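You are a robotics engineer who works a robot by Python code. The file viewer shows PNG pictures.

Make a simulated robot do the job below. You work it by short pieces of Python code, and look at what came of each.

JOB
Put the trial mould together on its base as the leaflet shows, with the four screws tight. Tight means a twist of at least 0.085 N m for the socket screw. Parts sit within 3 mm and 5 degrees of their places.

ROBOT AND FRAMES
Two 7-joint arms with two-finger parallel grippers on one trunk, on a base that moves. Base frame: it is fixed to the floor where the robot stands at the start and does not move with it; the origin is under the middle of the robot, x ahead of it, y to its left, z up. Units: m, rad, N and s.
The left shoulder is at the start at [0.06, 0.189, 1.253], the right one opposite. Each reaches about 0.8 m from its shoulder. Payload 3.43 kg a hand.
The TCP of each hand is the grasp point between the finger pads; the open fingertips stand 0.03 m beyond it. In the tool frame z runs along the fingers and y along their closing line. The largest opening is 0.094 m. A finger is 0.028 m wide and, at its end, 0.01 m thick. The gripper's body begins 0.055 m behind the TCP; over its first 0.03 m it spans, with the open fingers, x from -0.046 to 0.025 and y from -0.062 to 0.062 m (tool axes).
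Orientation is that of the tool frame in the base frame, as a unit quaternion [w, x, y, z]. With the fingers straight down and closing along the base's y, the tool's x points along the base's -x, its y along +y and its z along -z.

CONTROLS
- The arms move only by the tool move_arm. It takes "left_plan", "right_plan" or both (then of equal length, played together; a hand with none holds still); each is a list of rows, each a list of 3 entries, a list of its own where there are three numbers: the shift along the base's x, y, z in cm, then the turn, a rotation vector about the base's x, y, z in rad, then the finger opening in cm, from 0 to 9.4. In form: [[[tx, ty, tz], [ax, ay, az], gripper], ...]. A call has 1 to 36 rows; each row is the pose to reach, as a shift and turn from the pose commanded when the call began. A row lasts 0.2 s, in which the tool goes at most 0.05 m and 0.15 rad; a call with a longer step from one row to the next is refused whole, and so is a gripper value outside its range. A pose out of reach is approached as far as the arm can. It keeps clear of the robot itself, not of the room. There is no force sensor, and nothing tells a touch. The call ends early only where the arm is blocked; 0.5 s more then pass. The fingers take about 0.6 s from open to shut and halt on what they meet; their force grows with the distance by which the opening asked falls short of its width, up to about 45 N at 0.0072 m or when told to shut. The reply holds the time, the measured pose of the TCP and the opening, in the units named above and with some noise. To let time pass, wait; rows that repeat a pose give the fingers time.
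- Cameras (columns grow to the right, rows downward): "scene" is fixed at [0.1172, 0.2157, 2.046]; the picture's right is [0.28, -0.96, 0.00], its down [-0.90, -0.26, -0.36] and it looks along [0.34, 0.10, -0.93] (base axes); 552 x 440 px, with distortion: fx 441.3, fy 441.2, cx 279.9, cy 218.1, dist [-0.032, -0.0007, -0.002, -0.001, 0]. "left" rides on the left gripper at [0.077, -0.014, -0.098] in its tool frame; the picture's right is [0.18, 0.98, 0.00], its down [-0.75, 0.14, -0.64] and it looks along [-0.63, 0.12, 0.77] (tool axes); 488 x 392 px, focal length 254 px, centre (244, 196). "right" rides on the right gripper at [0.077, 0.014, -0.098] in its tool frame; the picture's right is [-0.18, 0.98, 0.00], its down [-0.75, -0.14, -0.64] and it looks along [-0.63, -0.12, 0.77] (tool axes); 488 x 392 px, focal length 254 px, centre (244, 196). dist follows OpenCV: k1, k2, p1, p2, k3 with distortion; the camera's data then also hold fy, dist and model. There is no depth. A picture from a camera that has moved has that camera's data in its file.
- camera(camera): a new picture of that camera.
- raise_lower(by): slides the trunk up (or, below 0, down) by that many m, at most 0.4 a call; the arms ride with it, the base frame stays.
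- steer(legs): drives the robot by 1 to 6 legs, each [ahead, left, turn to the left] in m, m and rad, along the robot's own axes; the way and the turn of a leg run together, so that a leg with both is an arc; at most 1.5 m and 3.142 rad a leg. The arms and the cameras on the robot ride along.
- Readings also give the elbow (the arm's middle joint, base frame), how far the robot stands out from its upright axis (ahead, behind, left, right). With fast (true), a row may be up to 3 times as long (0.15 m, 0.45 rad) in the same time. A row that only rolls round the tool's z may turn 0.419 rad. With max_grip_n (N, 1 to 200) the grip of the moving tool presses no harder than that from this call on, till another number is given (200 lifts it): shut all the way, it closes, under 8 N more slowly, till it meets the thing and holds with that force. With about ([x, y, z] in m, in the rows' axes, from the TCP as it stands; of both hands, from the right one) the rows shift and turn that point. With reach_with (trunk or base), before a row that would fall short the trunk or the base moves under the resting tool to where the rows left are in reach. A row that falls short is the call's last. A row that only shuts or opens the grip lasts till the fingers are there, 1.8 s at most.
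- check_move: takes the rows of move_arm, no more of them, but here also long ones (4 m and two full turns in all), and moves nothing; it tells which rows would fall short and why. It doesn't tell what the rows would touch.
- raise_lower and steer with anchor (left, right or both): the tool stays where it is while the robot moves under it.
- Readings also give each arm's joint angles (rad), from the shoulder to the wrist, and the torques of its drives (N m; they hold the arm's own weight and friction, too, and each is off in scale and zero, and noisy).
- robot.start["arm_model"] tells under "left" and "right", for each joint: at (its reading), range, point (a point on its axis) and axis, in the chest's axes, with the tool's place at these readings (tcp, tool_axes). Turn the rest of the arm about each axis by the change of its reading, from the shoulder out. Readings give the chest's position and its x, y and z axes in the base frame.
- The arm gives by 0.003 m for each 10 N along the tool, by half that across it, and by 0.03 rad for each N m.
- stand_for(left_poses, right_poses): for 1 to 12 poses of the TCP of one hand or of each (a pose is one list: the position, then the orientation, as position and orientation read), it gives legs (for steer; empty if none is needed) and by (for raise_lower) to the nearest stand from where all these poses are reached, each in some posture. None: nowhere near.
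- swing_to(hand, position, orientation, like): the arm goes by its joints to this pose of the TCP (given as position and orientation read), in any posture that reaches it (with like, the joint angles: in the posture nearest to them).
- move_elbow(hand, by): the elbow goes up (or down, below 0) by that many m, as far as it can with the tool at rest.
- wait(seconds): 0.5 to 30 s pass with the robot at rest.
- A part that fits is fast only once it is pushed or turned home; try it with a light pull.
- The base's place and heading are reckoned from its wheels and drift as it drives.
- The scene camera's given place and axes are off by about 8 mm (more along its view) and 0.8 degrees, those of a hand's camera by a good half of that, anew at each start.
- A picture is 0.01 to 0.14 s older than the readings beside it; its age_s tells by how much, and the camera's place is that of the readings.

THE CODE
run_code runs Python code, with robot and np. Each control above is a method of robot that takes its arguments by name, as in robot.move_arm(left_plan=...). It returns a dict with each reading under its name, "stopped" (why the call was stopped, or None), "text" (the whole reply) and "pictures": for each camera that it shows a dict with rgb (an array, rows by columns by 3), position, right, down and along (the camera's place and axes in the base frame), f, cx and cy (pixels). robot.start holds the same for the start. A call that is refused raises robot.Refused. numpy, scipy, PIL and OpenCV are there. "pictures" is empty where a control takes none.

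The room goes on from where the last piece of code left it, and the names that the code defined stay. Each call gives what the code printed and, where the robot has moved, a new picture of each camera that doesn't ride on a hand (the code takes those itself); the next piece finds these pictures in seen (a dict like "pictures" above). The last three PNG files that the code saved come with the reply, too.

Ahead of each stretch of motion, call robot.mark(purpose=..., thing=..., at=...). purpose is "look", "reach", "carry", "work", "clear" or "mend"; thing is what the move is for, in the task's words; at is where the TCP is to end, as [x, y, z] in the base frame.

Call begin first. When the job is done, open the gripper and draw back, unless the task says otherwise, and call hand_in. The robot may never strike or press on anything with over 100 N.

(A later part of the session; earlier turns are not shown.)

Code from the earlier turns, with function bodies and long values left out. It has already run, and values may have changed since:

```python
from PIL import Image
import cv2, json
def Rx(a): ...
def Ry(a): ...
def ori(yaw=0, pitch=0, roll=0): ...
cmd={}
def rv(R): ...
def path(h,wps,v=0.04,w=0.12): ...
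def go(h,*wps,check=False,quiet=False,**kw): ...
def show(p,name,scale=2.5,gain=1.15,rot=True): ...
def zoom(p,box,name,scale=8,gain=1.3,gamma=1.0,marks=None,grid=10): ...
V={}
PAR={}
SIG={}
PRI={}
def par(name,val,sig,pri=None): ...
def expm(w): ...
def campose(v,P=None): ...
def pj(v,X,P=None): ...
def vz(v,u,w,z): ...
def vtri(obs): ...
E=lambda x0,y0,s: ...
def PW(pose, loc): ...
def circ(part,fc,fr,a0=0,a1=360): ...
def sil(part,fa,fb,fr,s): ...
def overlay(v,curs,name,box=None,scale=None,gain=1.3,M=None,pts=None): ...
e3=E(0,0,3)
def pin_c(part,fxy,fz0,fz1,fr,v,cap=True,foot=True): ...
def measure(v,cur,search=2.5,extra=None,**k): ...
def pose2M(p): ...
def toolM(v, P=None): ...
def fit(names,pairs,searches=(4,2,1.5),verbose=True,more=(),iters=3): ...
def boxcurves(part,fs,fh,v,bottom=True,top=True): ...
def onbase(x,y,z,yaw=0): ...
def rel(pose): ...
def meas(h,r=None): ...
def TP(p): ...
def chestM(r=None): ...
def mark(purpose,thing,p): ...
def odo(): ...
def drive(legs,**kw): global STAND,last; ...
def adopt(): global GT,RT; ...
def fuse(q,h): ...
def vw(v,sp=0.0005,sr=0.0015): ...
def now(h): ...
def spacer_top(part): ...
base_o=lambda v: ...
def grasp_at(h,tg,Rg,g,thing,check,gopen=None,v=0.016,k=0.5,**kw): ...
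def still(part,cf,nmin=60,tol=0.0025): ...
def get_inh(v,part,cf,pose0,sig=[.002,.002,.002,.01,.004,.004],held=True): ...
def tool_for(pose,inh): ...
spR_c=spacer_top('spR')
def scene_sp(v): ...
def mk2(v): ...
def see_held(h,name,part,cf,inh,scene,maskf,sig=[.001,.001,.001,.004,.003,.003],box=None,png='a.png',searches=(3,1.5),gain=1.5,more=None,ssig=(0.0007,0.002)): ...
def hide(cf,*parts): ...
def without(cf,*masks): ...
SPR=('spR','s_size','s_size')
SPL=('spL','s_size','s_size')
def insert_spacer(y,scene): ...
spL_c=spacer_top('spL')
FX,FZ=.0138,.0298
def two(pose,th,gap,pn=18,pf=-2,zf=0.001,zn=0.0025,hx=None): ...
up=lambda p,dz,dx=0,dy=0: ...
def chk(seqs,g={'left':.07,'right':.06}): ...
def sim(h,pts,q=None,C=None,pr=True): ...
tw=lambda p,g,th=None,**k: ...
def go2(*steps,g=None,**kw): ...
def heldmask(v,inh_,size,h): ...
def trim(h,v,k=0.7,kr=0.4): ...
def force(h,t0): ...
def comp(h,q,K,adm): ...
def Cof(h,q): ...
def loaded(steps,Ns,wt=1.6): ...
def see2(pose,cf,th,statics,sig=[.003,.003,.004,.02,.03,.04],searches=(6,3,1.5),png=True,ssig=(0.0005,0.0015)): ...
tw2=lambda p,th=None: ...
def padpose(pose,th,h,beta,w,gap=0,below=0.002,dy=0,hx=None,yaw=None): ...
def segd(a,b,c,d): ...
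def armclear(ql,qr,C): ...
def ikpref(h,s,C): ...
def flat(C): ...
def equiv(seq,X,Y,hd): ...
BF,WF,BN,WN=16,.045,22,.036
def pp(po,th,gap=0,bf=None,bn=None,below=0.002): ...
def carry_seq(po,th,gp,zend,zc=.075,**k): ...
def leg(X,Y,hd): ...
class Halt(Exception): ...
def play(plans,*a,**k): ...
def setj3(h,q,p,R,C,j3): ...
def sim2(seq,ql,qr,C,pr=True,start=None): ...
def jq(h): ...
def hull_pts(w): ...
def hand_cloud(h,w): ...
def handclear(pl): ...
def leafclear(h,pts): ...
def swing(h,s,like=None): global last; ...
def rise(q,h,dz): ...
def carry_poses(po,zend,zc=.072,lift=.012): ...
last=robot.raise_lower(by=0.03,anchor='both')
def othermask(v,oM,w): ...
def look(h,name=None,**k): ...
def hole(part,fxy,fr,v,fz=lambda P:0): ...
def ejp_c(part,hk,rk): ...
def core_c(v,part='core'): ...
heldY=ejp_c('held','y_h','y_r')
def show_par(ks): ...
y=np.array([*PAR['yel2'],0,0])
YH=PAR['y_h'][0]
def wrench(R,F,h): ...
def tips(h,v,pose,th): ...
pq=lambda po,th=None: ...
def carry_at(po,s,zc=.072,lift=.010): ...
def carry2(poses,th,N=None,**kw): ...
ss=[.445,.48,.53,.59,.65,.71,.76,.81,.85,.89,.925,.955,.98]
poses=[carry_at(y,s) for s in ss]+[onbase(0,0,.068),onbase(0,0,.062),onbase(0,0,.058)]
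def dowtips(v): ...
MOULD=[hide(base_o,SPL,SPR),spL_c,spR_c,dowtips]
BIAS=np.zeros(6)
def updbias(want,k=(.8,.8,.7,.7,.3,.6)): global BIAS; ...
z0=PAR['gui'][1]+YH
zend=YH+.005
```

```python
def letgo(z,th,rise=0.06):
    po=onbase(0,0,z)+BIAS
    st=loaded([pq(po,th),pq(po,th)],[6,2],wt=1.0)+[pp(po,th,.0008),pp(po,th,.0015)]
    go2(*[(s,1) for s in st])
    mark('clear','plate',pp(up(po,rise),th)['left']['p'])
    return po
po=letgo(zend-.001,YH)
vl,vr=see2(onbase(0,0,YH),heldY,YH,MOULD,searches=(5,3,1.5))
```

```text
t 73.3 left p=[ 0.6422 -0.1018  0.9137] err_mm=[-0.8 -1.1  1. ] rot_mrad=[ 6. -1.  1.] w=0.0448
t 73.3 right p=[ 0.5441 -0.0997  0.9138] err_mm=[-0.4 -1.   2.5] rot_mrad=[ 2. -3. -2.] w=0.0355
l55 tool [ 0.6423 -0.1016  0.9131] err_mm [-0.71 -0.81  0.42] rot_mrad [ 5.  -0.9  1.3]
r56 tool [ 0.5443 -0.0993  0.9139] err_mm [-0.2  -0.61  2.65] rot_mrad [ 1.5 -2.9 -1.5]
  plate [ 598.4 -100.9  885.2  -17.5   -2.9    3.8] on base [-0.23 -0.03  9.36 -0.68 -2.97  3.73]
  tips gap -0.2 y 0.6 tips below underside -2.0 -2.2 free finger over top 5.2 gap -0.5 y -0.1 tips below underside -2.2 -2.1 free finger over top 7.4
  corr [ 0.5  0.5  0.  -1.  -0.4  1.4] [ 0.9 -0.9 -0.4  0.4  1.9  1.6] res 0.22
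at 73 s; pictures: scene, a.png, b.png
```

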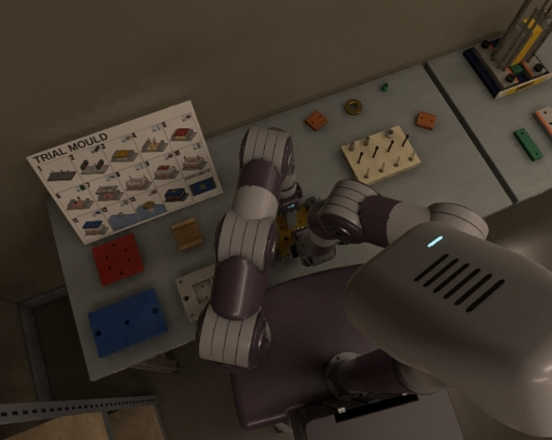

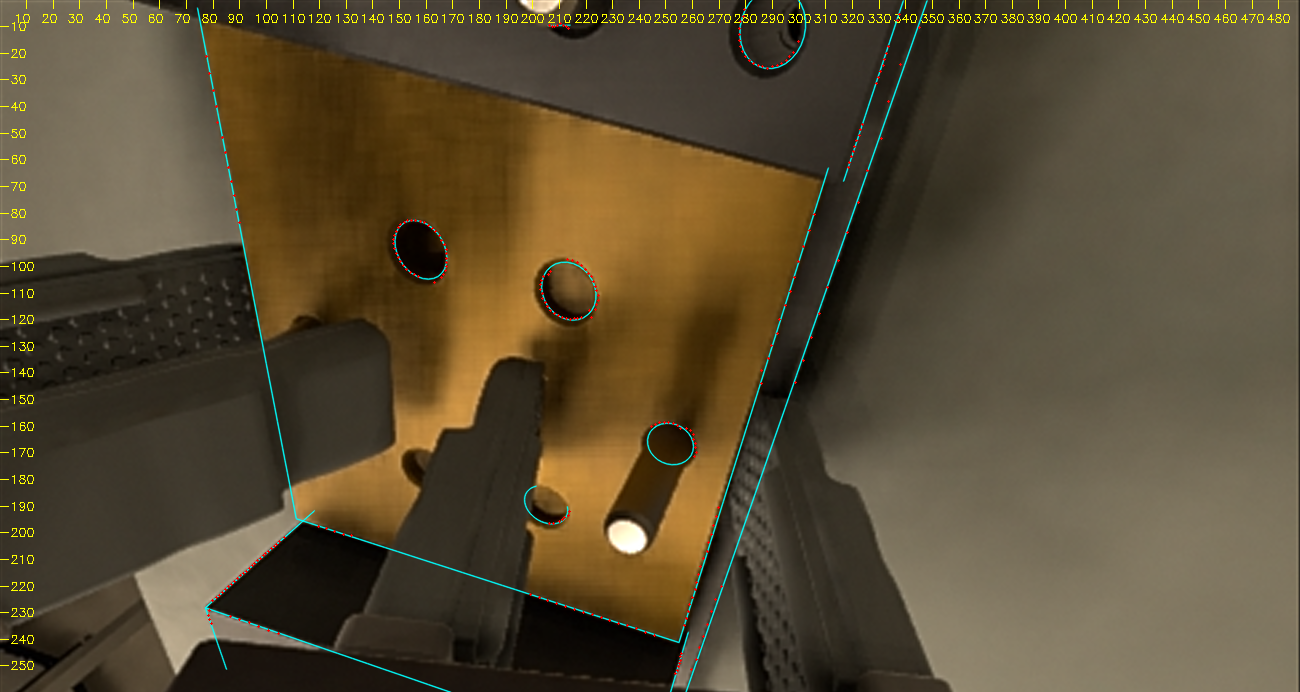

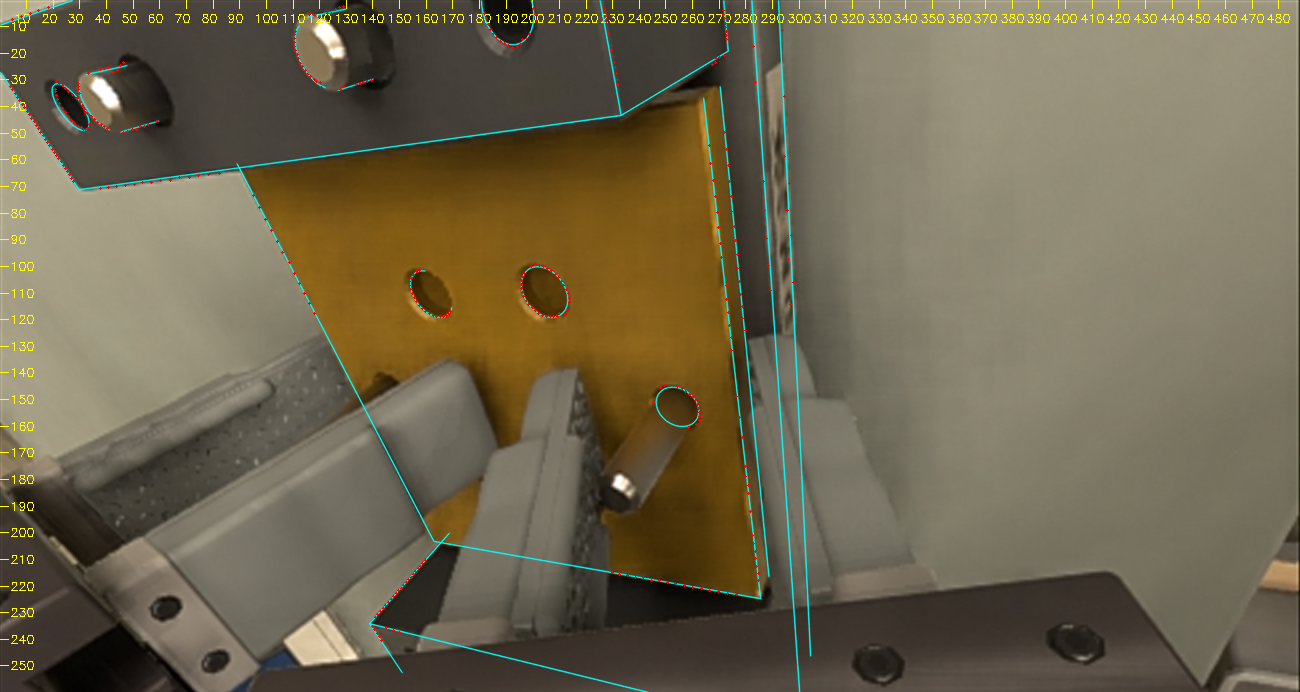

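```python
par('yelM',onbase(0,0,YH)[:4],[.0003,.0003,.0003,.004]);yelM_c=ejp_c('yelM','y_h','y_r')
par('e_dim',[.003,.0445,.0055],[.0005,.003,.001])   # radius, length showing in the rack, radius of the rack's recess
def rod_c(part,fr,fl,v,cap=True,ftop=lambda P:0,ch=.0008):
    fa=lambda P:np.array([0,0,ftop(P)-fl(P)]);fb=lambda P:np.array([0,0,ftop(P)-0.0012])
    C=[sil(part,fa,fb,fr,s) for s in(-1,1)]
    o,_=campose(v);d=(o-PAR[part][:3]);a=np.degrees(np.arctan2(d[1],d[0])-PAR[part][3])
    if cap: C.append(circ(part,lambda P:np.array([0,0,ftop(P)-ch*.6]),lambda P:fr(P)-ch*.4,a+110,a+250))
    return C
def ej_c(part): return lambda v:rod_c(part,lambda P:P['e_dim'][0],lambda P:P['e_dim'][1]-.003,v)
ej0=[vtri([('r_sp2a',*e3(*a)),('R1',*E(0,0,2.5)(*b))])[0] for a,b in [((47,208),(61,642)),((208,436),(141,635))]]+[vtri([('r_sp2a',*e3(322,597)),('r_sp2f',*e3(66,711))])[0],vtri([('r_sp2a',*e3(403,714)),('r_sp2f',*e3(205,693))])[0]]
print(ej0)
prs=[]
for i,p in enumerate(ej0):
    par('ej%d'%i,[*p,0,0,0],[.003,.003,.003,1e-5,.02,.02])
    for v in ['r_sp2a','r_sp2b','r_sp2c','r_sp2d','R1','r_sp2f','r_c1']: prs.append((v,ej_c('ej%d'%i)))
M=fit(['ej0','ej1','ej2','ej3','e_dim'],prs,(2.5,1.5))
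overlay('r_sp2c',[c for i in range(4) for c in ej_c('ej%d'%i)('r_sp2c')],'a.png',box=(0,0,200,240),M=M)
u0=pp(up(po,.012),YH,0);u1=pp(up(po,.062),YH,0)
e3p=PAR['ej3'][:3]
wr=[dict(**u0['right'],n=2,g=WN+.007),dict(**u1['right'],n=2),dict(p=np.array([.57,-.19,1.0]),R=Ry(-.30)@Rx(-.12)@ori(75),n=3),dict(p=np.array([.63,-.28,1.01]),R=Ry(-.08)@Rx(-.12)@ori(35),n=6,g=.024),dict(p=e3p+[0,0,.05],R=ori(0),n=5)]
wl=[dict(**u0['left'],n=2,g=WF+.007),dict(**u1['left'],n=2),dict(p=np.array([.66,-.03,1.0]),n=3),dict(p=np.array([.69,.14,1.0]),n=6,g=WF)]
pl_={'left':path('left',wl),'right':path('right',wr)}
sim('right',[dict(p=p,R=R) for p,R,g in pl_['right']]);print(handclear({'left':pl_['left'][:13],'right':pl_['right'][:13]}));play(pl_,check=True)
```

```text
[array([ 0.6615, -0.5172,  0.9311]), array([ 0.6638, -0.4672,  0.9304]), array([ 0.6628, -0.4177,  0.9313]), array([ 0.6641, -0.3681,  0.9309])]
ej0 [ 661.98 -516.92  931.95   -0.     -0.63   -8.71] +- [ 0.27  0.09  0.22  0.01  4.16 10.76]
ej1 [ 663.66 -466.59  931.74   -0.    -14.84   31.57] +- [0.11 0.05 0.12 0.01 2.11 4.59]
ej2 [ 663.33 -417.21  930.68   -0.     -3.99   -1.53] +- [0.09 0.08 0.09 0.01 3.82 3.96]
ej3 [ 664.63 -367.81  930.55    0.      9.12    4.72] +- [0.12 0.14 0.14 0.01 6.95 5.81]
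e_dim [ 2.92 44.28  5.5 ] +- [0.01 2.99 1.  ]
n 960 median|r| px 0.161
right [ 0.5453 -0.0988  0.9172] [-0.81  0.26  1.49  1.37 -2.46  0.38  1.54] 0.0
right [ 0.546  -0.0988  0.9232] [-0.81  0.24  1.48  1.4  -2.45  0.38  1.53] 0.0
right [ 0.546  -0.0988  0.9482] [-0.81  0.16  1.43  1.51 -2.41  0.36  1.49] 0.0
right [ 0.546  -0.0988  0.9732] [-0.81  0.09  1.36  1.62 -2.36  0.34  1.43] 0.0
right [ 0.554  -0.1292  0.9822] [-0.69  0.07  1.31  1.68 -2.34  0.31  1.39] 0.0
right [ 0.562  -0.1596  0.9911] [-0.58  0.08  1.24  1.74 -2.31  0.28  1.32] 0.0
right [ 0.57 -0.19  1.  ] [-0.46  0.11  1.14  1.8  -2.25  0.26  1.24] 0.0
right [ 0.58   -0.205   1.0017] [-0.39  0.18  1.05  1.81 -2.18  0.23  1.21] 0.0
right [ 0.59   -0.22    1.0033] [-0.33  0.27  0.92  1.84 -2.08  0.2   1.17] 0.0
right [ 0.6   -0.235  1.005] [-0.27  0.38  0.76  1.9  -1.97  0.17  1.11] 0.0
right [ 0.61   -0.25    1.0067] [-0.21  0.52  0.54  1.98 -1.83  0.15  1.03] 0.0
right [ 0.62   -0.265   1.0083] [-0.16  0.71  0.22  2.11 -1.63  0.13  0.89] 0.0
right [ 0.63 -0.28  1.01] [-0.11  0.92 -0.17  2.25 -1.12  0.13  0.43] 0.0
right [ 0.6369 -0.2976  1.0041] [-0.05  0.97 -0.21  2.21 -0.73  0.14  0.11] 0.0
right [ 0.6439 -0.3151  0.9982] [ 0.01  1.   -0.22  2.15 -0.42  0.17 -0.13] 0.0
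right [ 0.6508 -0.3327  0.9923] [ 0.07  1.04 -0.23  2.09 -0.22  0.21 -0.26] 0.0
right [ 0.6577 -0.3502  0.9864] [ 0.12  1.08 -0.24  2.02 -0.09  0.27 -0.32] 0.0
right [ 0.6646 -0.3678  0.9806] [ 0.17  1.13 -0.26  1.95 -0.    0.32 -0.34] 0.0
[ 11.   9.   9.   9.  30.  61.  98. 129. 165. 199. 235. 271. 310.]
left every row is in reach
right every row is in reach
at 73 s; pictures: scene, a.png
```

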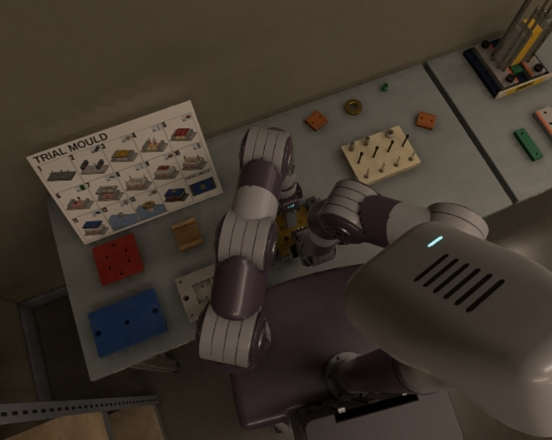

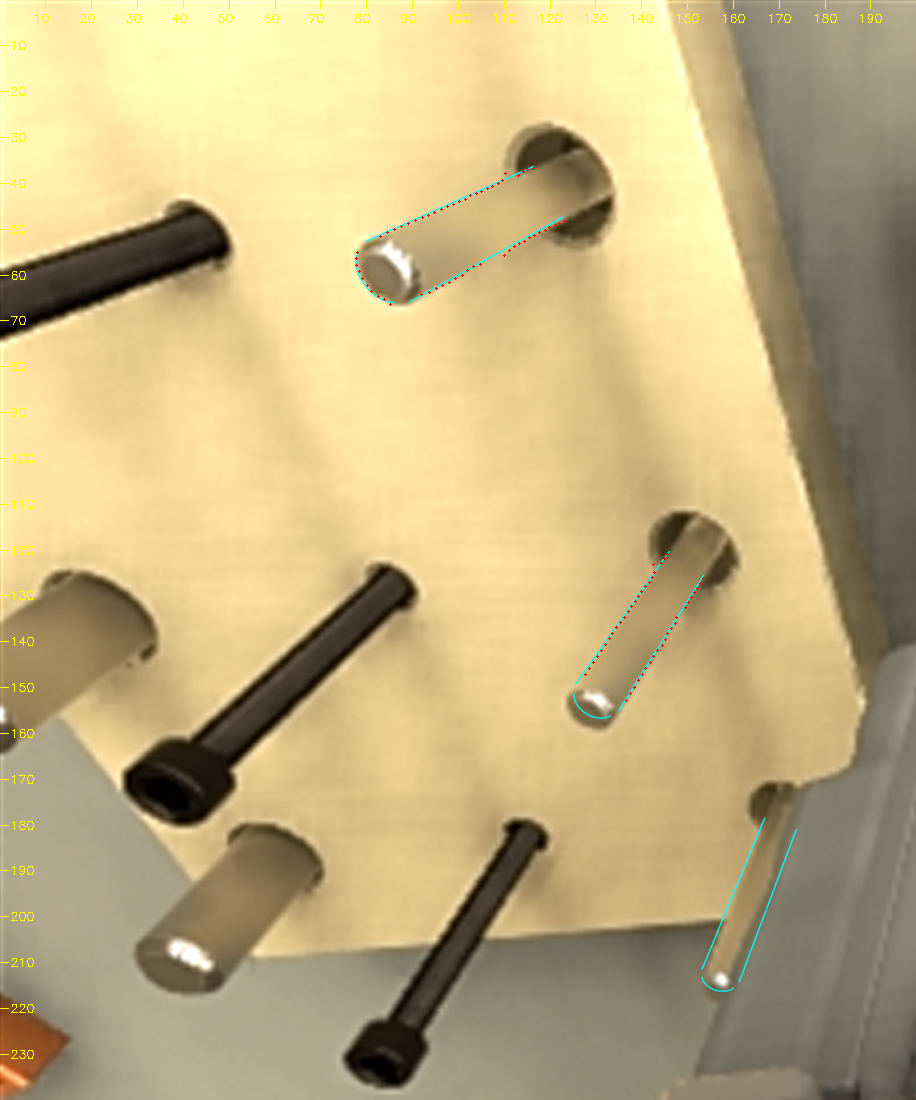

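```python
wr=[dict(**u0['right'],n=2,g=WN+.007),dict(**u1['right'],n=2),dict(p=np.array([.575,-.19,1.0]),R=Ry(-.30)@Rx(-.2)@ori(75),n=3),dict(p=np.array([.655,-.29,1.015]),R=Ry(-.03)@Rx(-.25)@ori(35),n=6,g=.024),dict(p=e3p+[0,0,.045],R=ori(0),n=6)]
pl_={'left':path('left',wl),'right':path('right',wr)}
qs=sim('right',[dict(p=p,R=R) for p,R,g in pl_['right']],pr=False);print(np.round(qs[6::3],2))
mark('reach','ejector pin',e3p+[0,0,.012])
play(pl_);print(jq('right'),jq('left'))
v=look('right','r_e3a');overlay(v,[c for i in range(4) for c in ej_c('ej%d'%i)(v)],'a.png',box=(0,0,488,280))
```

```text
[[-0.52  0.24  1.    1.85 -2.06  0.33  1.12]
 [-0.32  0.54  0.53  1.96 -1.64  0.27  0.82]
 [-0.16  0.87  0.    2.02 -0.85  0.34  0.19]
 [ 0.01  0.96 -0.06  1.95 -0.45  0.29 -0.05]
 [ 0.17  1.06 -0.09  1.86 -0.    0.32 -0.34]]
t 77.5 left p=[0.6921 0.1398 0.9981] err_mm=[ 2.1 -0.2 -1.9] rot_mrad=[ 1. -0.  3.] w=0.0448
t 77.5 right p=[ 0.6646 -0.3701  0.9758] err_mm=[-0.  -2.3  0.3] rot_mrad=[-3. -1. -4.] w=0.0244
[ 0.169  1.018 -0.031  1.84  -0.003  0.312 -0.335] [ 0.175  0.824  0.239  1.737 -0.007  0.609 -1.583]
r_e3a tool [ 0.6645 -0.3695  0.9757] err_mm [-0.12 -1.74  0.14] rot_mrad [-2.2  0.9 -3.1]
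at 77 s; pictures: scene, a.png
```

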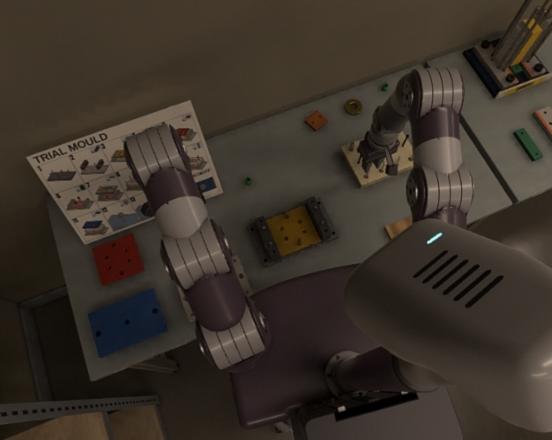

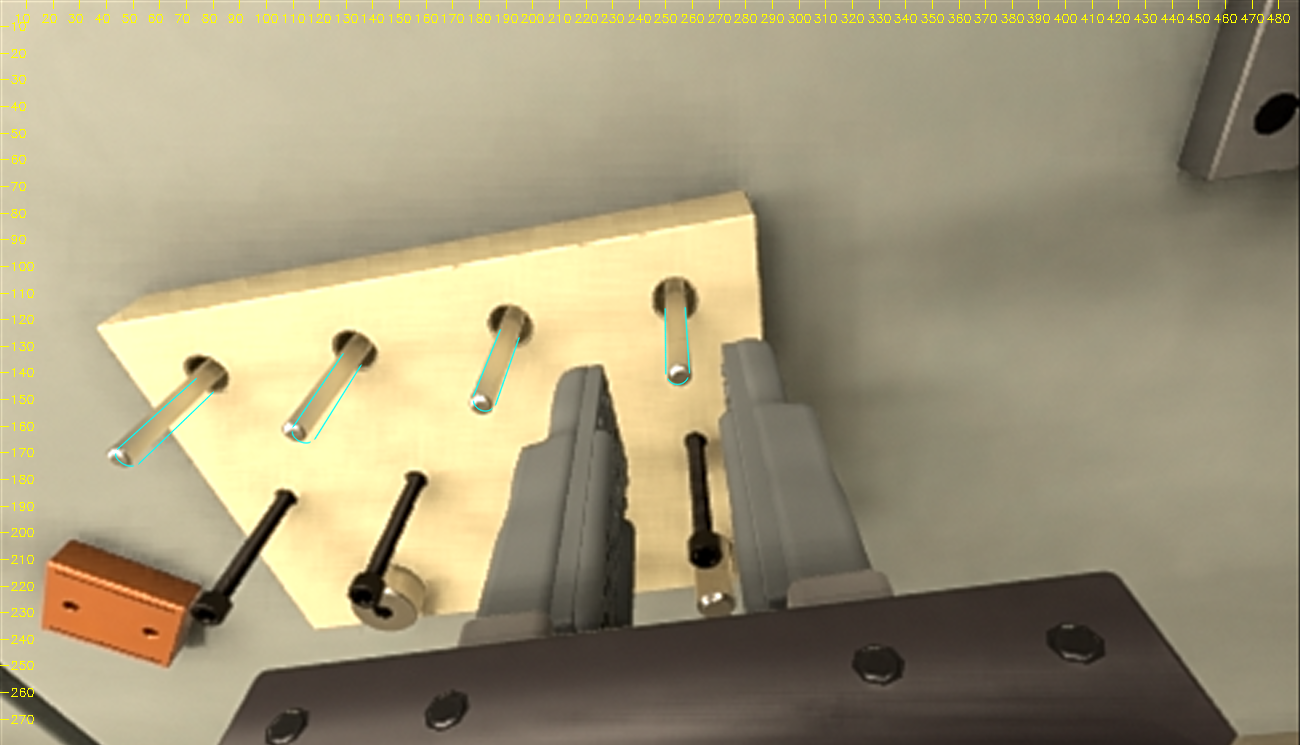

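```python
EJ=['ej0','ej1','ej2','ej3']
par('rack',[.712,-.443,.887,-.017],1);par('rk_size',[.07,.098,.026],.005)
cs=[vz('r_e3a',u,w,.887) for u,w in[(36,122),(283.5,80.5),(118,236)]];print(cs)
d=cs[1]-cs[0];a=np.arctan2(d[1],d[0])-np.pi/2;PAR['rack']=np.array([*(cs[1]+cs[2])/2,a]);PRI['rack']=PAR['rack'].copy();PAR['rk_size']=np.array([np.linalg.norm(cs[2]-cs[0])/2,np.linalg.norm(d)/2,.026]);PRI['rk_size']=PAR['rk_size'].copy()
par('rk_row',[-.05,.0498,.006],.002)
def rack_c(v):
    C=boxcurves('rack',lambda P:P['rk_size'],lambda P:P['rk_size'][2],v);return C
prs=[(v,ej_c(e)) for e in EJ for v in ['r_sp2a','r_sp2c','r_sp2d','r_sp2f','r_c1','r_e3a']]+[(v,rack_c) for v in ['r_sp2a','r_sp2f','r_c1','r_e3a']]+[('r_e3a',base_o)]
for e in EJ: SIG[e][4:]=.008;PRI[e][4:]=0
M=fit(EJ+['rack','rk_size',vw('r_e3a')],prs,(3,1.5))
trim('right','r_e3a')
GE=.016   # how far the fingertips reach down the pin
def still_rod(part,cf,land):
    def f(v):
        M=fit([vw(v)],[(v,cf)]+[(v,l) for l in land],(3,1.5),verbose=False);Mp=[m for c in cf(v) for m in[measure(v,c,1.5)] if m];n=sum(len(m['t']) for m in Mp)
        A=np.linalg.inv(toolM(v))@pose2M(PAR[part]);print('  in tool',np.round(A[:3,3]*1000,1),'n',n,'corr',np.round(PAR['vw_'+v]*1000,1));return n>=10 and abs(A[0,3])<.004 and abs(A[1,3])<.003
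    return f
tg=PAR['ej3'][:3]+[0,0,FZ-GE]
v=grasp_at('right',tg,ori(0),0.0,'ejector pin',still_rod('ej3',ej_c('ej3'),[rack_c]+[ej_c(e) for e in EJ[:3]]),gopen=.016,k=0,max_grip_n=20)
if v: zoom(V[v],(190,60,320,240),'a.png',6,1.2)
```

```text
[array([ 0.6396, -0.5404,  0.887 ]), array([ 0.6437, -0.342 ,  0.887 ]), array([ 0.779 , -0.5432,  0.887 ])]
ej0 [ 661.74 -516.96  933.3     0.     -1.4     4.35] +- [0.12 0.07 0.14 0.01 3.31 4.4 ]
ej1 [ 662.56 -466.92  933.01    0.     -3.01    6.41] +- [0.08 0.04 0.09 0.01 1.81 3.14]
ej2 [ 663.36 -417.17  930.17   -0.     -3.58   -1.28] +- [0.07 0.07 0.13 0.01 3.09 3.21]
ej3 [ 664.77 -367.42  931.42   -0.      1.9    10.98] +- [0.1  0.1  0.15 0.01 4.2  4.48]
rack [ 712.98 -443.1   885.03  -17.21] +- [0.11 0.06 0.09 0.66]
rk_size [69.86 99.83 25.09] +- [0.09 0.05 0.16]
vw_r_e3a [ 0.44 -0.42 -0.49  2.15 -1.36  1.55] +- [0.18 0.17 0.1  0.6  0.92 0.42]
n 1514 median|r| px 0.167
t 78.4 right p=[ 0.6646 -0.3682  0.9456] err_mm=[-0.1 -0.7  0.4] rot_mrad=[-4.  2. -4.] w=0.0161
r58 tool [ 0.664  -0.3677  0.9455] err_mm [-0.74 -0.24  0.25] rot_mrad [-2.7  2.5 -3.3]
  at target err [-0.7 -0.2  0.3]
  in tool [-0.3  1.  13.8] n 52 corr [ 0.5 -1.  -0.2  0.7 -0.1  2.1]
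t 79.1 right p=[ 0.6651 -0.3673  0.9447] err_mm=[ 0.3  0.2 -0.5] rot_mrad=[-1.  5. -2.] w=0.0049
r59 tool [ 0.6653 -0.3668  0.9449] err_mm [ 0.53  0.62 -0.37] rot_mrad [-0.3  4.8 -2.3]
at 79 s; pictures: scene, a.png
```

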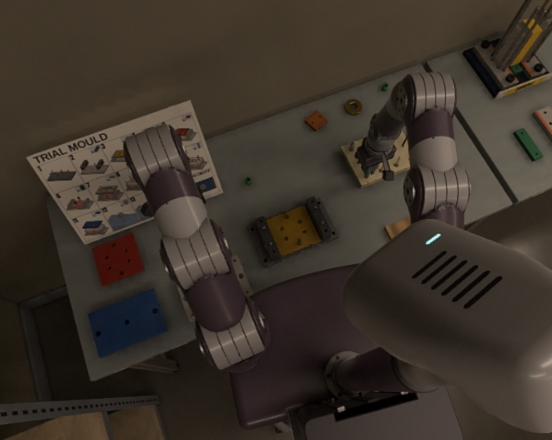

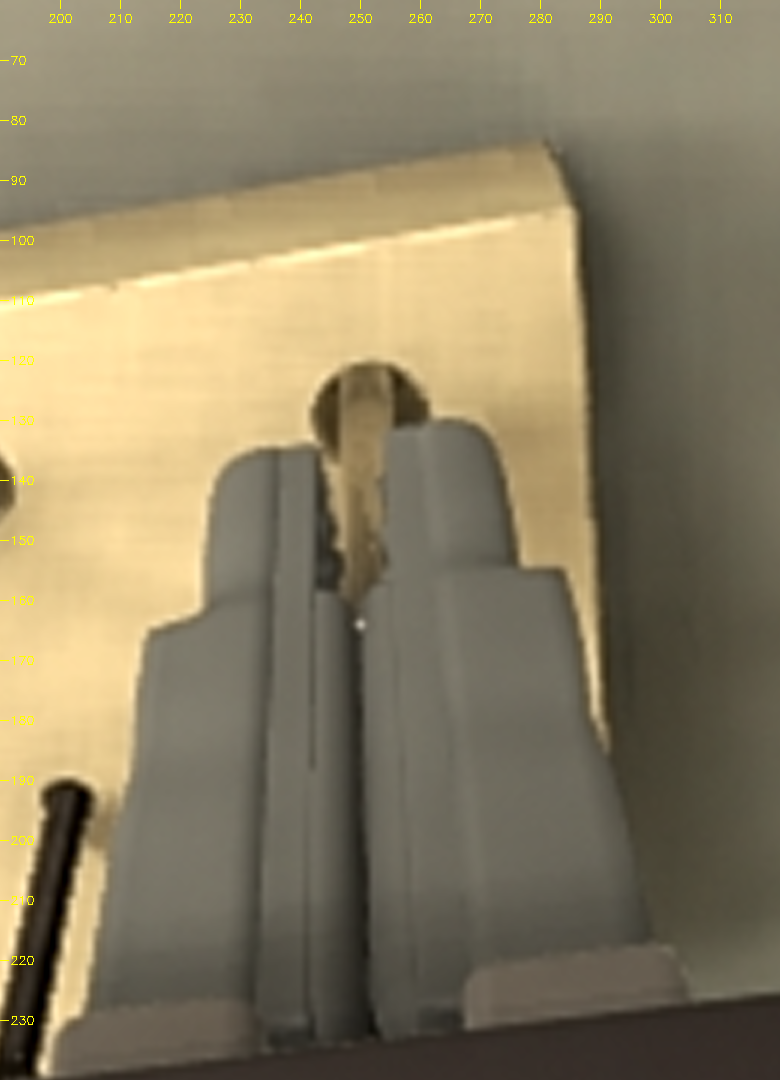

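```python
fit([vw(v)],[(v,rack_c)]+[(v,ej_c(e)) for e in EJ[:3]],(3,1.5),verbose=False)
A=np.linalg.inv(toolM(v))@pose2M(PAR['ej3']);print(A)
holeP=lambda sx,sy,z=0:PW(PAR['yelM'],[sx*PAR['ej'][0],sy*PAR['ej'][1],z])[0]
def carry_to(h,pts,R=None,g=None,v=0.04):
    """smooth polyline through pts, easing in and out"""
    P=np.array([cmd[h][0]]+[np.array(p,float) for p in pts]);d=np.r_[0,np.cumsum(np.linalg.norm(np.diff(P,axis=0),axis=1))];Ltot=d[-1]
    R0=cmd[h][1];a=rv((R0 if R is None else R)@R0.T)
    n=max(2,int(np.ceil(max(Ltot/v,np.linalg.norm(a)/.14)*1.25+.5)));t=np.arange(1,n+1)/n;e=.2
    s=np.where(t<e,t*t/(2*e),np.where(t>1-e,1-e-(1-t)**2/(2*e),t-e/2))/(1-e)
    return [dict(p=np.array([np.interp(x*Ltot,d,P[:,i]) for i in range(3)]),R=expm(a*x)@R0,n=1,**({} if g is None else {'g':g})) for x in s]
p0=cmd['right'][0];hp=holeP(1,1);ZH=.985
mark('carry','ejector pin',hp+[0,0,.07])
go('right',dict(p=p0+[0,0,.01],n=1),dict(p=p0+[0,0,.032],n=1),*carry_to('right',[])[:0],dict(p=p0+[-.002,.006,.066],n=1),dict(p=p0+[-.008,.04,.082],n=1),dict(p=[.625,-.15,1.025],v=.045),dict(p=[hp[0]+.002,hp[1]-.02,1.015],n=2),dict(p=[hp[0],hp[1],.99],n=1),dict(p=[hp[0],hp[1],.975],n=1))
v=look('right','r_e3b');vl=look('left','l_e3b');show(V[v],'a.png',3,1.3,False);show(V[vl],'b.png',2,1.3,False)
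```

```text
[[-1.      0.0017 -0.0062  0.0004]
 [ 0.0017  1.     -0.0025  0.0004]
 [ 0.0062 -0.0025 -1.      0.0144]
 [ 0.      0.      0.      1.    ]]
t 82.2 right p=[ 0.6146 -0.0737  0.9754] err_mm=[-0.5  0.   0.4] rot_mrad=[-3.  5. -2.] w=0.0049
r_e3b tool [ 0.6145 -0.0732  0.9745] err_mm [-0.58  0.51 -0.45] rot_mrad [-2.4  5.9 -2.6]
l_e3b tool [0.6909 0.1407 0.9989] err_mm [ 0.9   0.67 -1.06] rot_mrad [-0.9 -1.6  3.5]
at 82 s; pictures: scene, a.png, b.png
```

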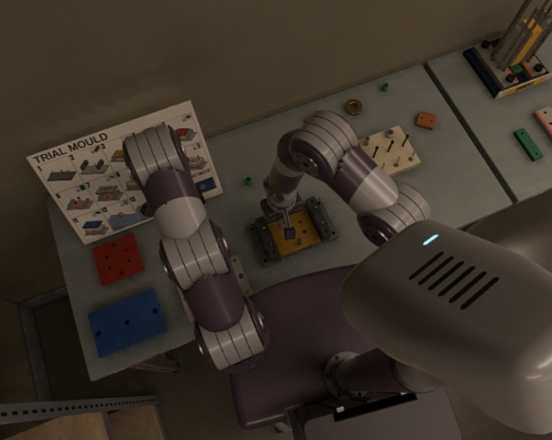

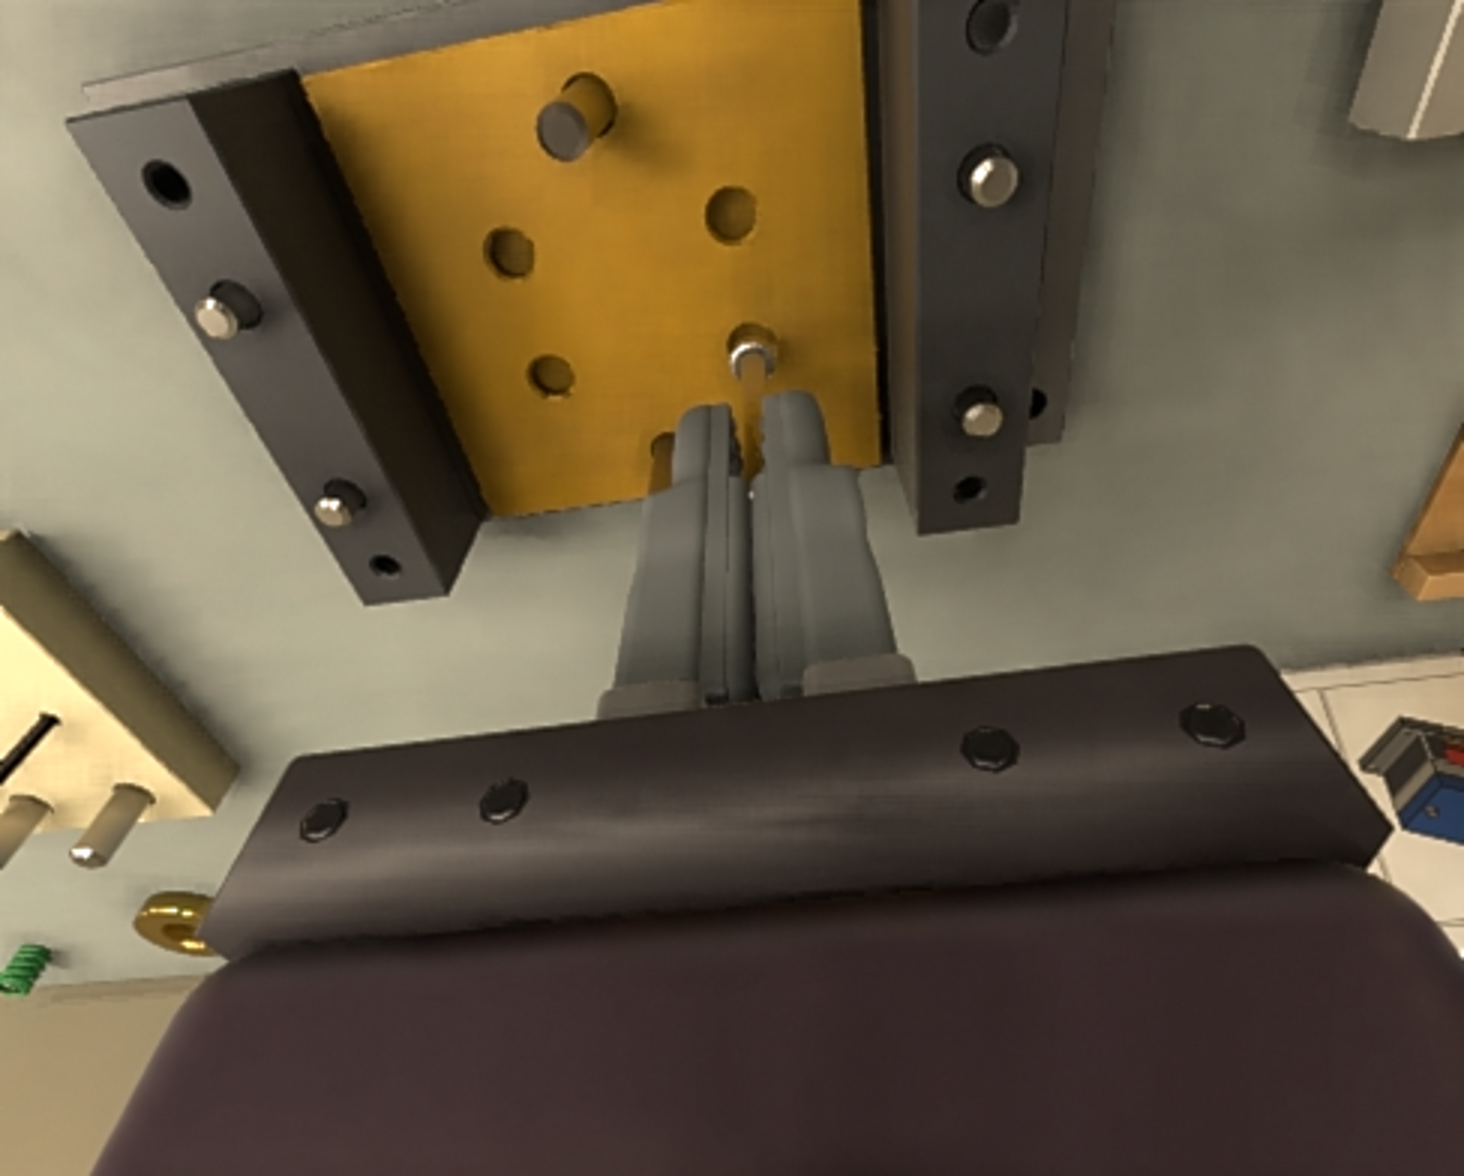

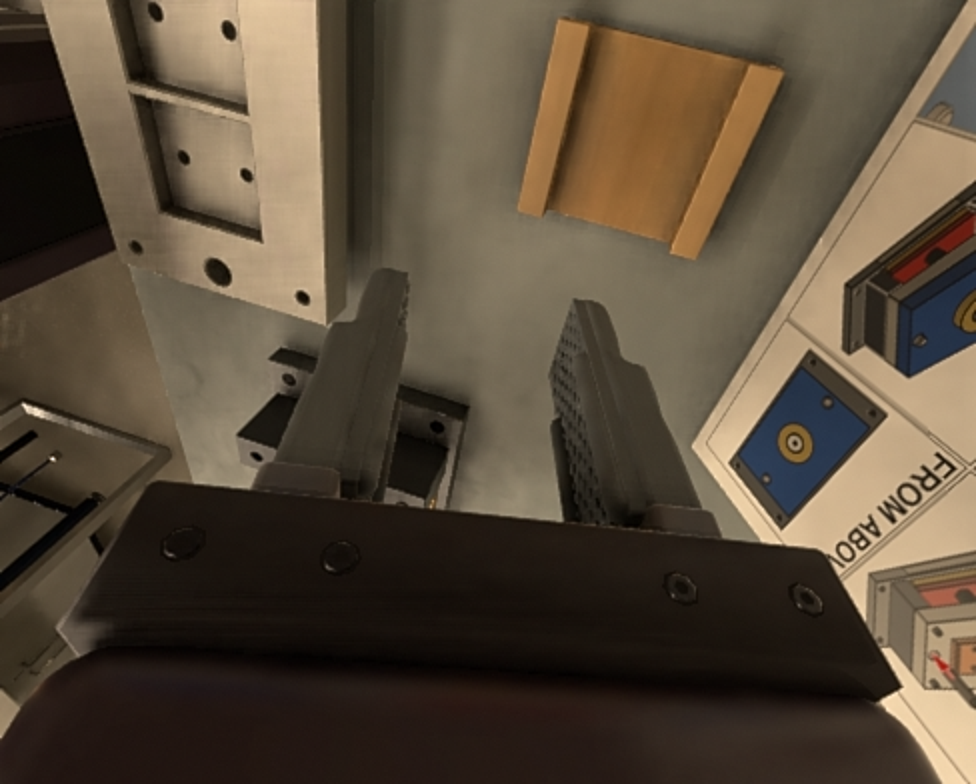

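```python
def gtips(v,z0=None):
    C=[]
    for sx in(-1,1): C+=pin_c('base',lambda P,sx=sx:(sx*P['gui'][0],0),lambda P:z0 or P['y_h'][0]+.001,lambda P:P['gui'][1],lambda P:P['pin_r'][1],v,foot=False)
    return C
def yelM_in(v): return [hole('yelM',lambda P,sx=sx,sy=sy:(sx*P['ej'][0],sy*P['ej'][1]),lambda P:P['y_r'][1],v) for sx in(-1,1) for sy in(-1,1)]+boxcurves('yelM',lambda P:P['y_size'],lambda P:P['y_h'][0],v,bottom=False)
def tube(v,X,r,pad=2):
    m=np.zeros(V[v]['rgb'].shape[:2],np.uint8);a=np.linspace(0,6.283,16)[:,None];ring=np.c_[np.cos(a),np.sin(a),0*a]*r
    cv2.fillConvexPoly(m,cv2.convexHull(np.round(pj(v,np.vstack([x+ring for x in X]))).astype(np.int32)),1);return cv2.dilate(m,np.ones((2*pad+1,2*pad+1),np.uint8))
def toolpt(v,x): return (toolM(v)@np.r_[x,1])[:3]
v='r_e3b';mk=tube(v,[toolpt(v,[0,0,.03]),toolpt(v,[0,0,.085])],.006)
LAND=[hide(base_o,SPL,SPR),spL_c,spR_c,dowtips,gtips,hide(yelM_in,SPL,SPR)]
M=fit([vw(v,.0007,.002),'yelM'],[(v,without(l,mk)) for l in LAND],(3,1.5));print(rel(PAR['yelM']))
overlay(v,[m['cur'] for m in M],'a.png',box=(0,0,400,220),M=M)
a=np.linspace(0,6.283,30)
def toolring(h,c,r): return pj('tool'+h,np.c_[c[0]+r*np.cos(a_),c[1]+r*np.sin(a_),c[2]+0*a_])
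a_=np.linspace(0,6.283,30)
i1=zoom(V[v],(232,100,270,140),None,16,1.3,grid=5);i2=zoom(V[v],(232,100,270,140),None,16,1.3,grid=5,marks=[toolring('right',(0.0004,0,.074),.0053),toolring('right',(0.0004,0,.078),.0053)])
Image.fromarray(np.hstack([i1,i2])).save('b.png')
```

```text
vw_r_e3b [-0.05 -0.12  0.58 -0.54 -2.77  0.23] +- [0.15 0.16 0.09 0.73 0.86 0.38]
yelM [ 598.57 -101.09  884.52  -15.31] +- [0.11 0.07 0.21 1.91]
n 708 median|r| px 0.355
[-0.03 -0.24  8.64  1.55  0.    0.  ]
at 82 s; pictures: a.png, b.png
```

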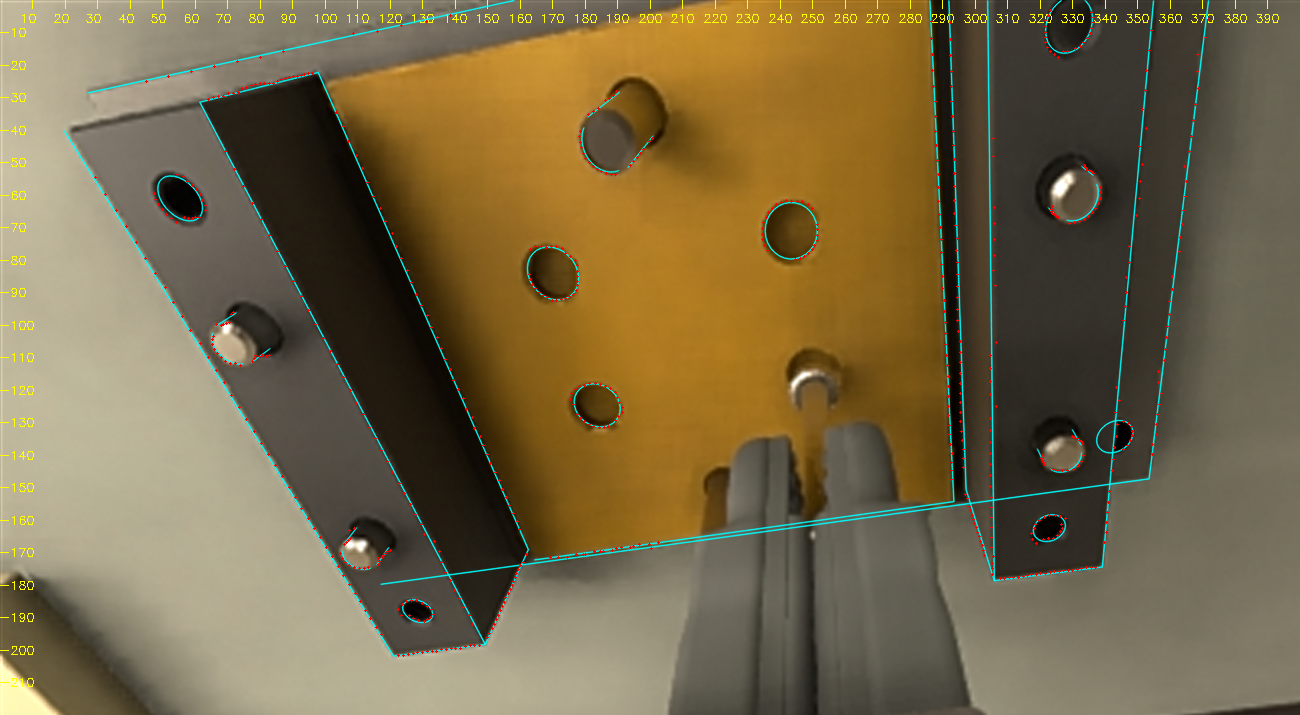

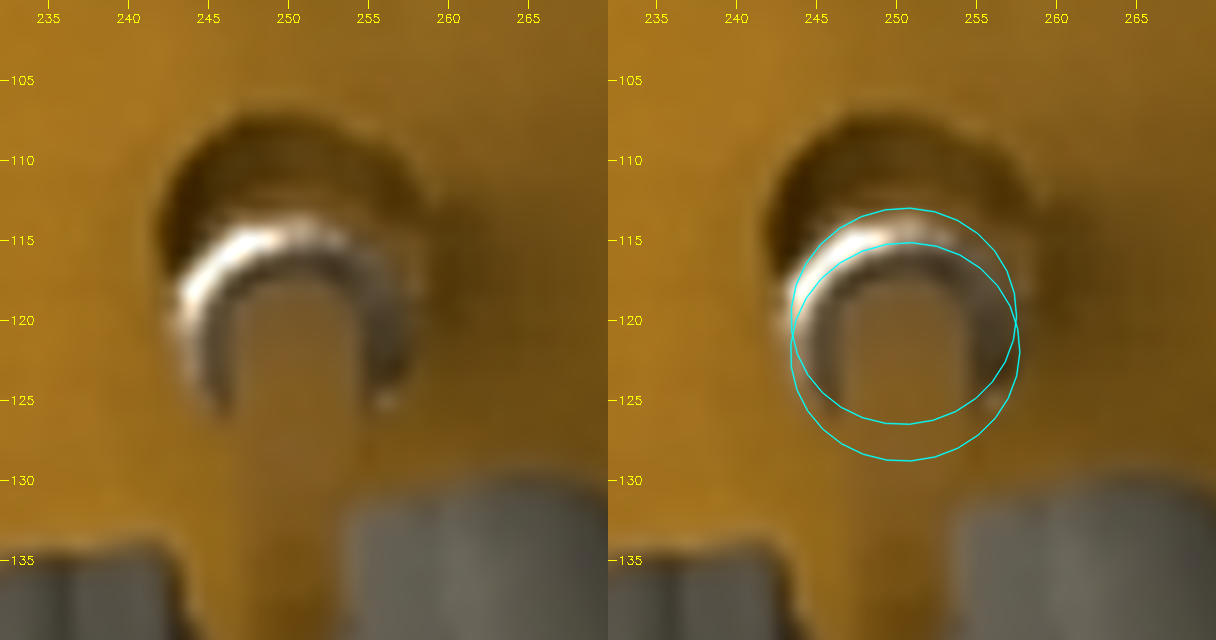

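```python
def locate(v,land,mk=None,s=(3,1.5),sig=(.0007,.002)):
    M=fit([vw(v,*sig)],[(v,without(l,mk) if mk is not None else l) for l in land],s,verbose=False);return M
def aim(h,v,xt,target,k=1.0,Rw=None,kr=.5):
    """command that takes the tool point xt (as seen in view v) to target"""
    A=toolM(v);p0,R0=cmd[h];dR=np.eye(3) if Rw is None else expm(kr*rv(Rw@A[:3,:3].T));e=target-(A[:3,3]+dR@A[:3,:3]@xt);e[:2]*=k
    return dict(p=p0+e,R=dR@R0)
def onb(X): return np.round((np.linalg.inv(pose2M(PAR['base']))@np.r_[X,1])[:3]*1000,2)
HEAD=np.array([.0004,0,.0795]);Rup=ori(0)
def pinmask(v): return tube(v,[toolpt(v,[0,0,.03]),toolpt(v,[0,0,.083])],.006)
go('right',dict(**aim('right','r_e3b',HEAD,holeP(1,1,.0015),Rw=Rup),n=2))
v=look('right');M=locate(v,LAND,pinmask(v));print('head-hole',np.round((toolpt(v,HEAD)-holeP(1,1))*1000,2))
def headview(v,hp,name='a.png'):
    ring=lambda z,r:pj(v,hp+np.c_[r*np.cos(a_),r*np.sin(a_),z+0*a_])
    i1=zoom(V[v],(232,100,270,140),None,16,1.3,grid=5);i2=zoom(V[v],(232,100,270,140),None,16,1.3,grid=5,marks=[toolring('right',HEAD-[0,0,.0042],.0054),ring(0,.0066)])
    Image.fromarray(np.hstack([i1,i2])).save(name)
headview(v,holeP(1,1))
```

```text
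t 82.9 right p=[ 0.6152 -0.0736  0.9663] err_mm=[-0.7  0.5  1.1] rot_mrad=[-4.  7. -4.] w=0.0049
r62 tool [ 0.6148 -0.073   0.9656] err_mm [-1.02  1.14  0.43] rot_mrad [-4.   6.8 -4.8]
head-hole [0.02 0.49 1.91]
at 83 s; pictures: scene, a.png
```

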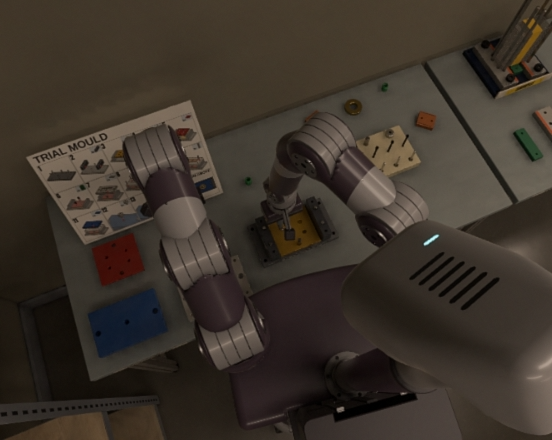

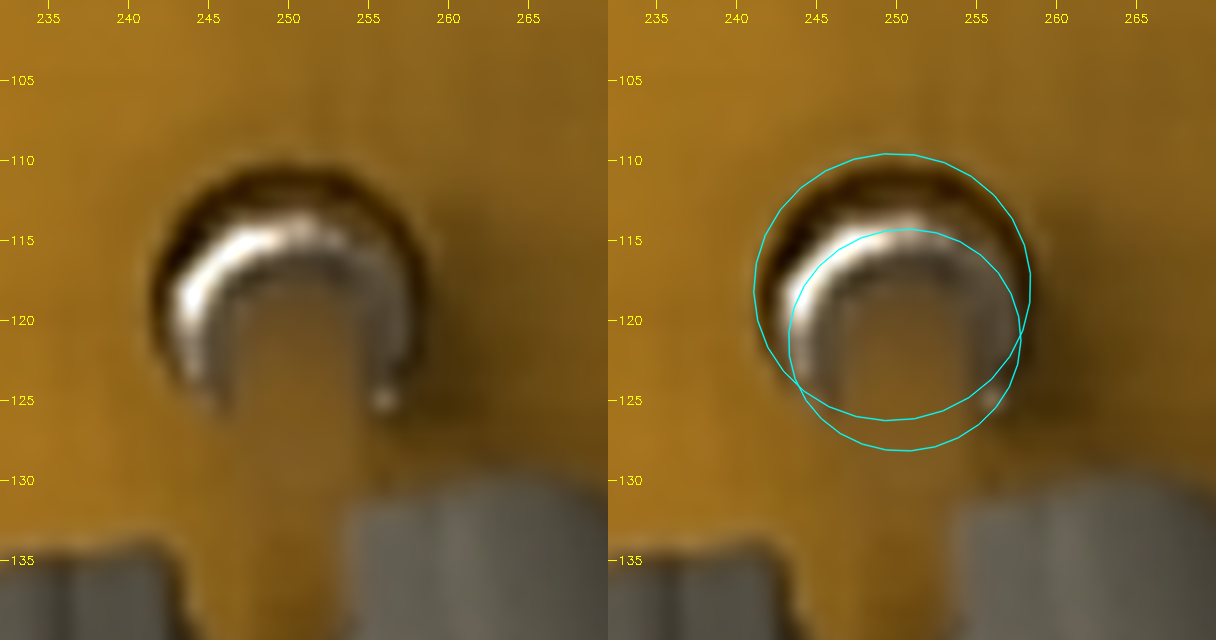

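```python
go('right',dict(**aim('right',v,HEAD,holeP(1,1,-.0043-.0015)+[.0003,.0003,0],k=.7),n=3))
v=look('right');M=locate(v,LAND,pinmask(v));print('head-hole',np.round((toolpt(v,HEAD)-holeP(1,1))*1000,2),last['right_joint torques']);headview(v,holeP(1,1))
```

```text
t 83.7 right p=[ 0.6158 -0.0731  0.959 ] err_mm=[-0.2  1.1  1.6] rot_mrad=[-3.  4. -4.] w=0.0049
r63 tool [ 0.6152 -0.0725  0.959 ] err_mm [-0.87  1.78  1.57] rot_mrad [-2.7  4.4 -3.6]
head-hole [ 0.79  0.71 -3.57] [0.21, -10.11, -5.92, -2.52, 0.11, -0.13, 0.02]
at 84 s; pictures: scene, a.png
```

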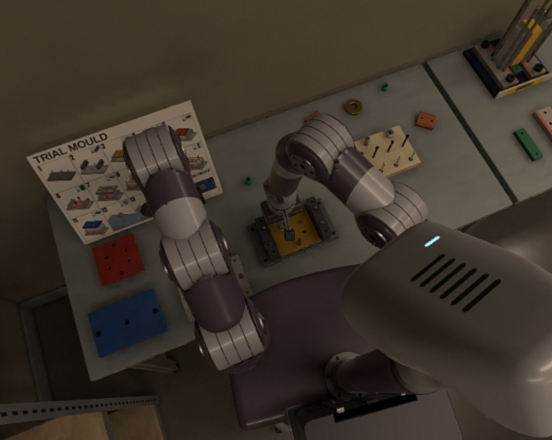

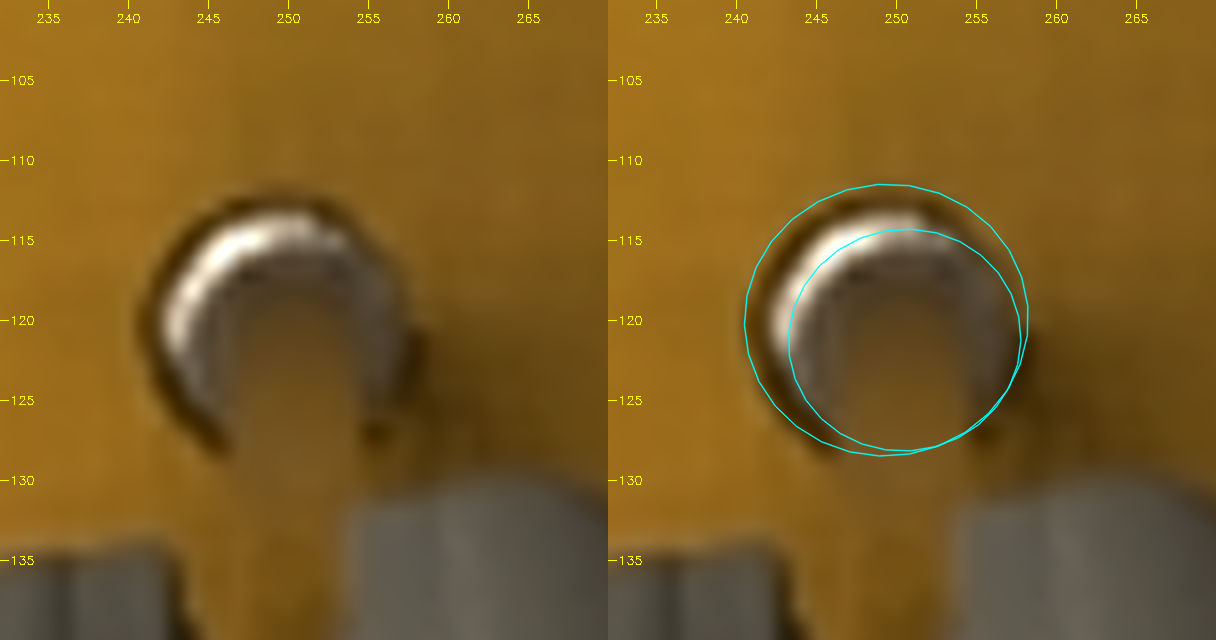

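```python
par('m_dim',[.00292,.05],[.0001,.0001])
def mpin_c(part): return lambda v:rod_c(part,lambda P:P['e_dim'][0],lambda P:0.045,v)
def release(h,thing,g,dz=.001):
    p0=cmd[h][0];mark('clear',thing,p0+[0,0,.04]);go(h,dict(p=p0+[0,0,dz],g=g,n=2),quiet=True)
def checkpin(name,hp,v):
    par(name,[*(hp+[0,0,.061]),0,0,0],[.0005,.0005,.002,1e-5,.02,.02]);M=locate(v,LAND,tube(v,[hp,hp+[0,0,.063]],.006))
    M=fit([name],[(v,mpin_c(name))],(2.5,1.5),verbose=False);print(name,'top on base',onb(PAR[name][:3]),'tilt',np.round(PAR[name][4:]*1000));return M
release('right','ejector pin',.018)
v=look('right');M=checkpin('pFL',holeP(1,1),v);overlay(v,mpin_c('pFL')(v),'a.png',box=(215,95,285,185),M=M)
def to_rack(e):
    p0=cmd['right'][0];t=PAR[e][:3]+[0,0,FZ-GE];mark('reach','ejector pin',t)
    go('right',dict(p=p0+[0,0,.012],n=1),*carry_to('right',[p0+[0,0,.036],p0+[.005,-.03,.044],t+[-.004,.03,.05],t+[0,0,.03]],R=Rup)[1:])
    v=look('right');rest=[k for k in EJ if k in INRACK];M=locate(v,[rack_c]+[ej_c(k) for k in rest]);trim('right',v);return v
INRACK=['ej0','ej1','ej2']
v=to_rack('ej2');overlay(v,[c for k in INRACK for c in ej_c(k)(v)]+rack_c(v),'b.png',box=(50,40,400,250))
```

```text
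r64 tool [ 0.6158 -0.0733  0.9583] err_mm [-0.23  0.96 -0.21] rot_mrad [-7.8  0.4 -2. ]
pFL top on base [16.21 27.64 71.66] tilt [ 6. -3.]
t 88.2 right p=[ 0.6642 -0.4164  0.9743] err_mm=[0.8 0.8 0.3] rot_mrad=[-3. -1. -2.] w=0.0176
r65 tool [ 0.6642 -0.4164  0.9738] err_mm [ 0.87  0.8  -0.16] rot_mrad [-3.  -0.8 -2.6]
at 88 s; pictures: scene, a.png, b.png
```

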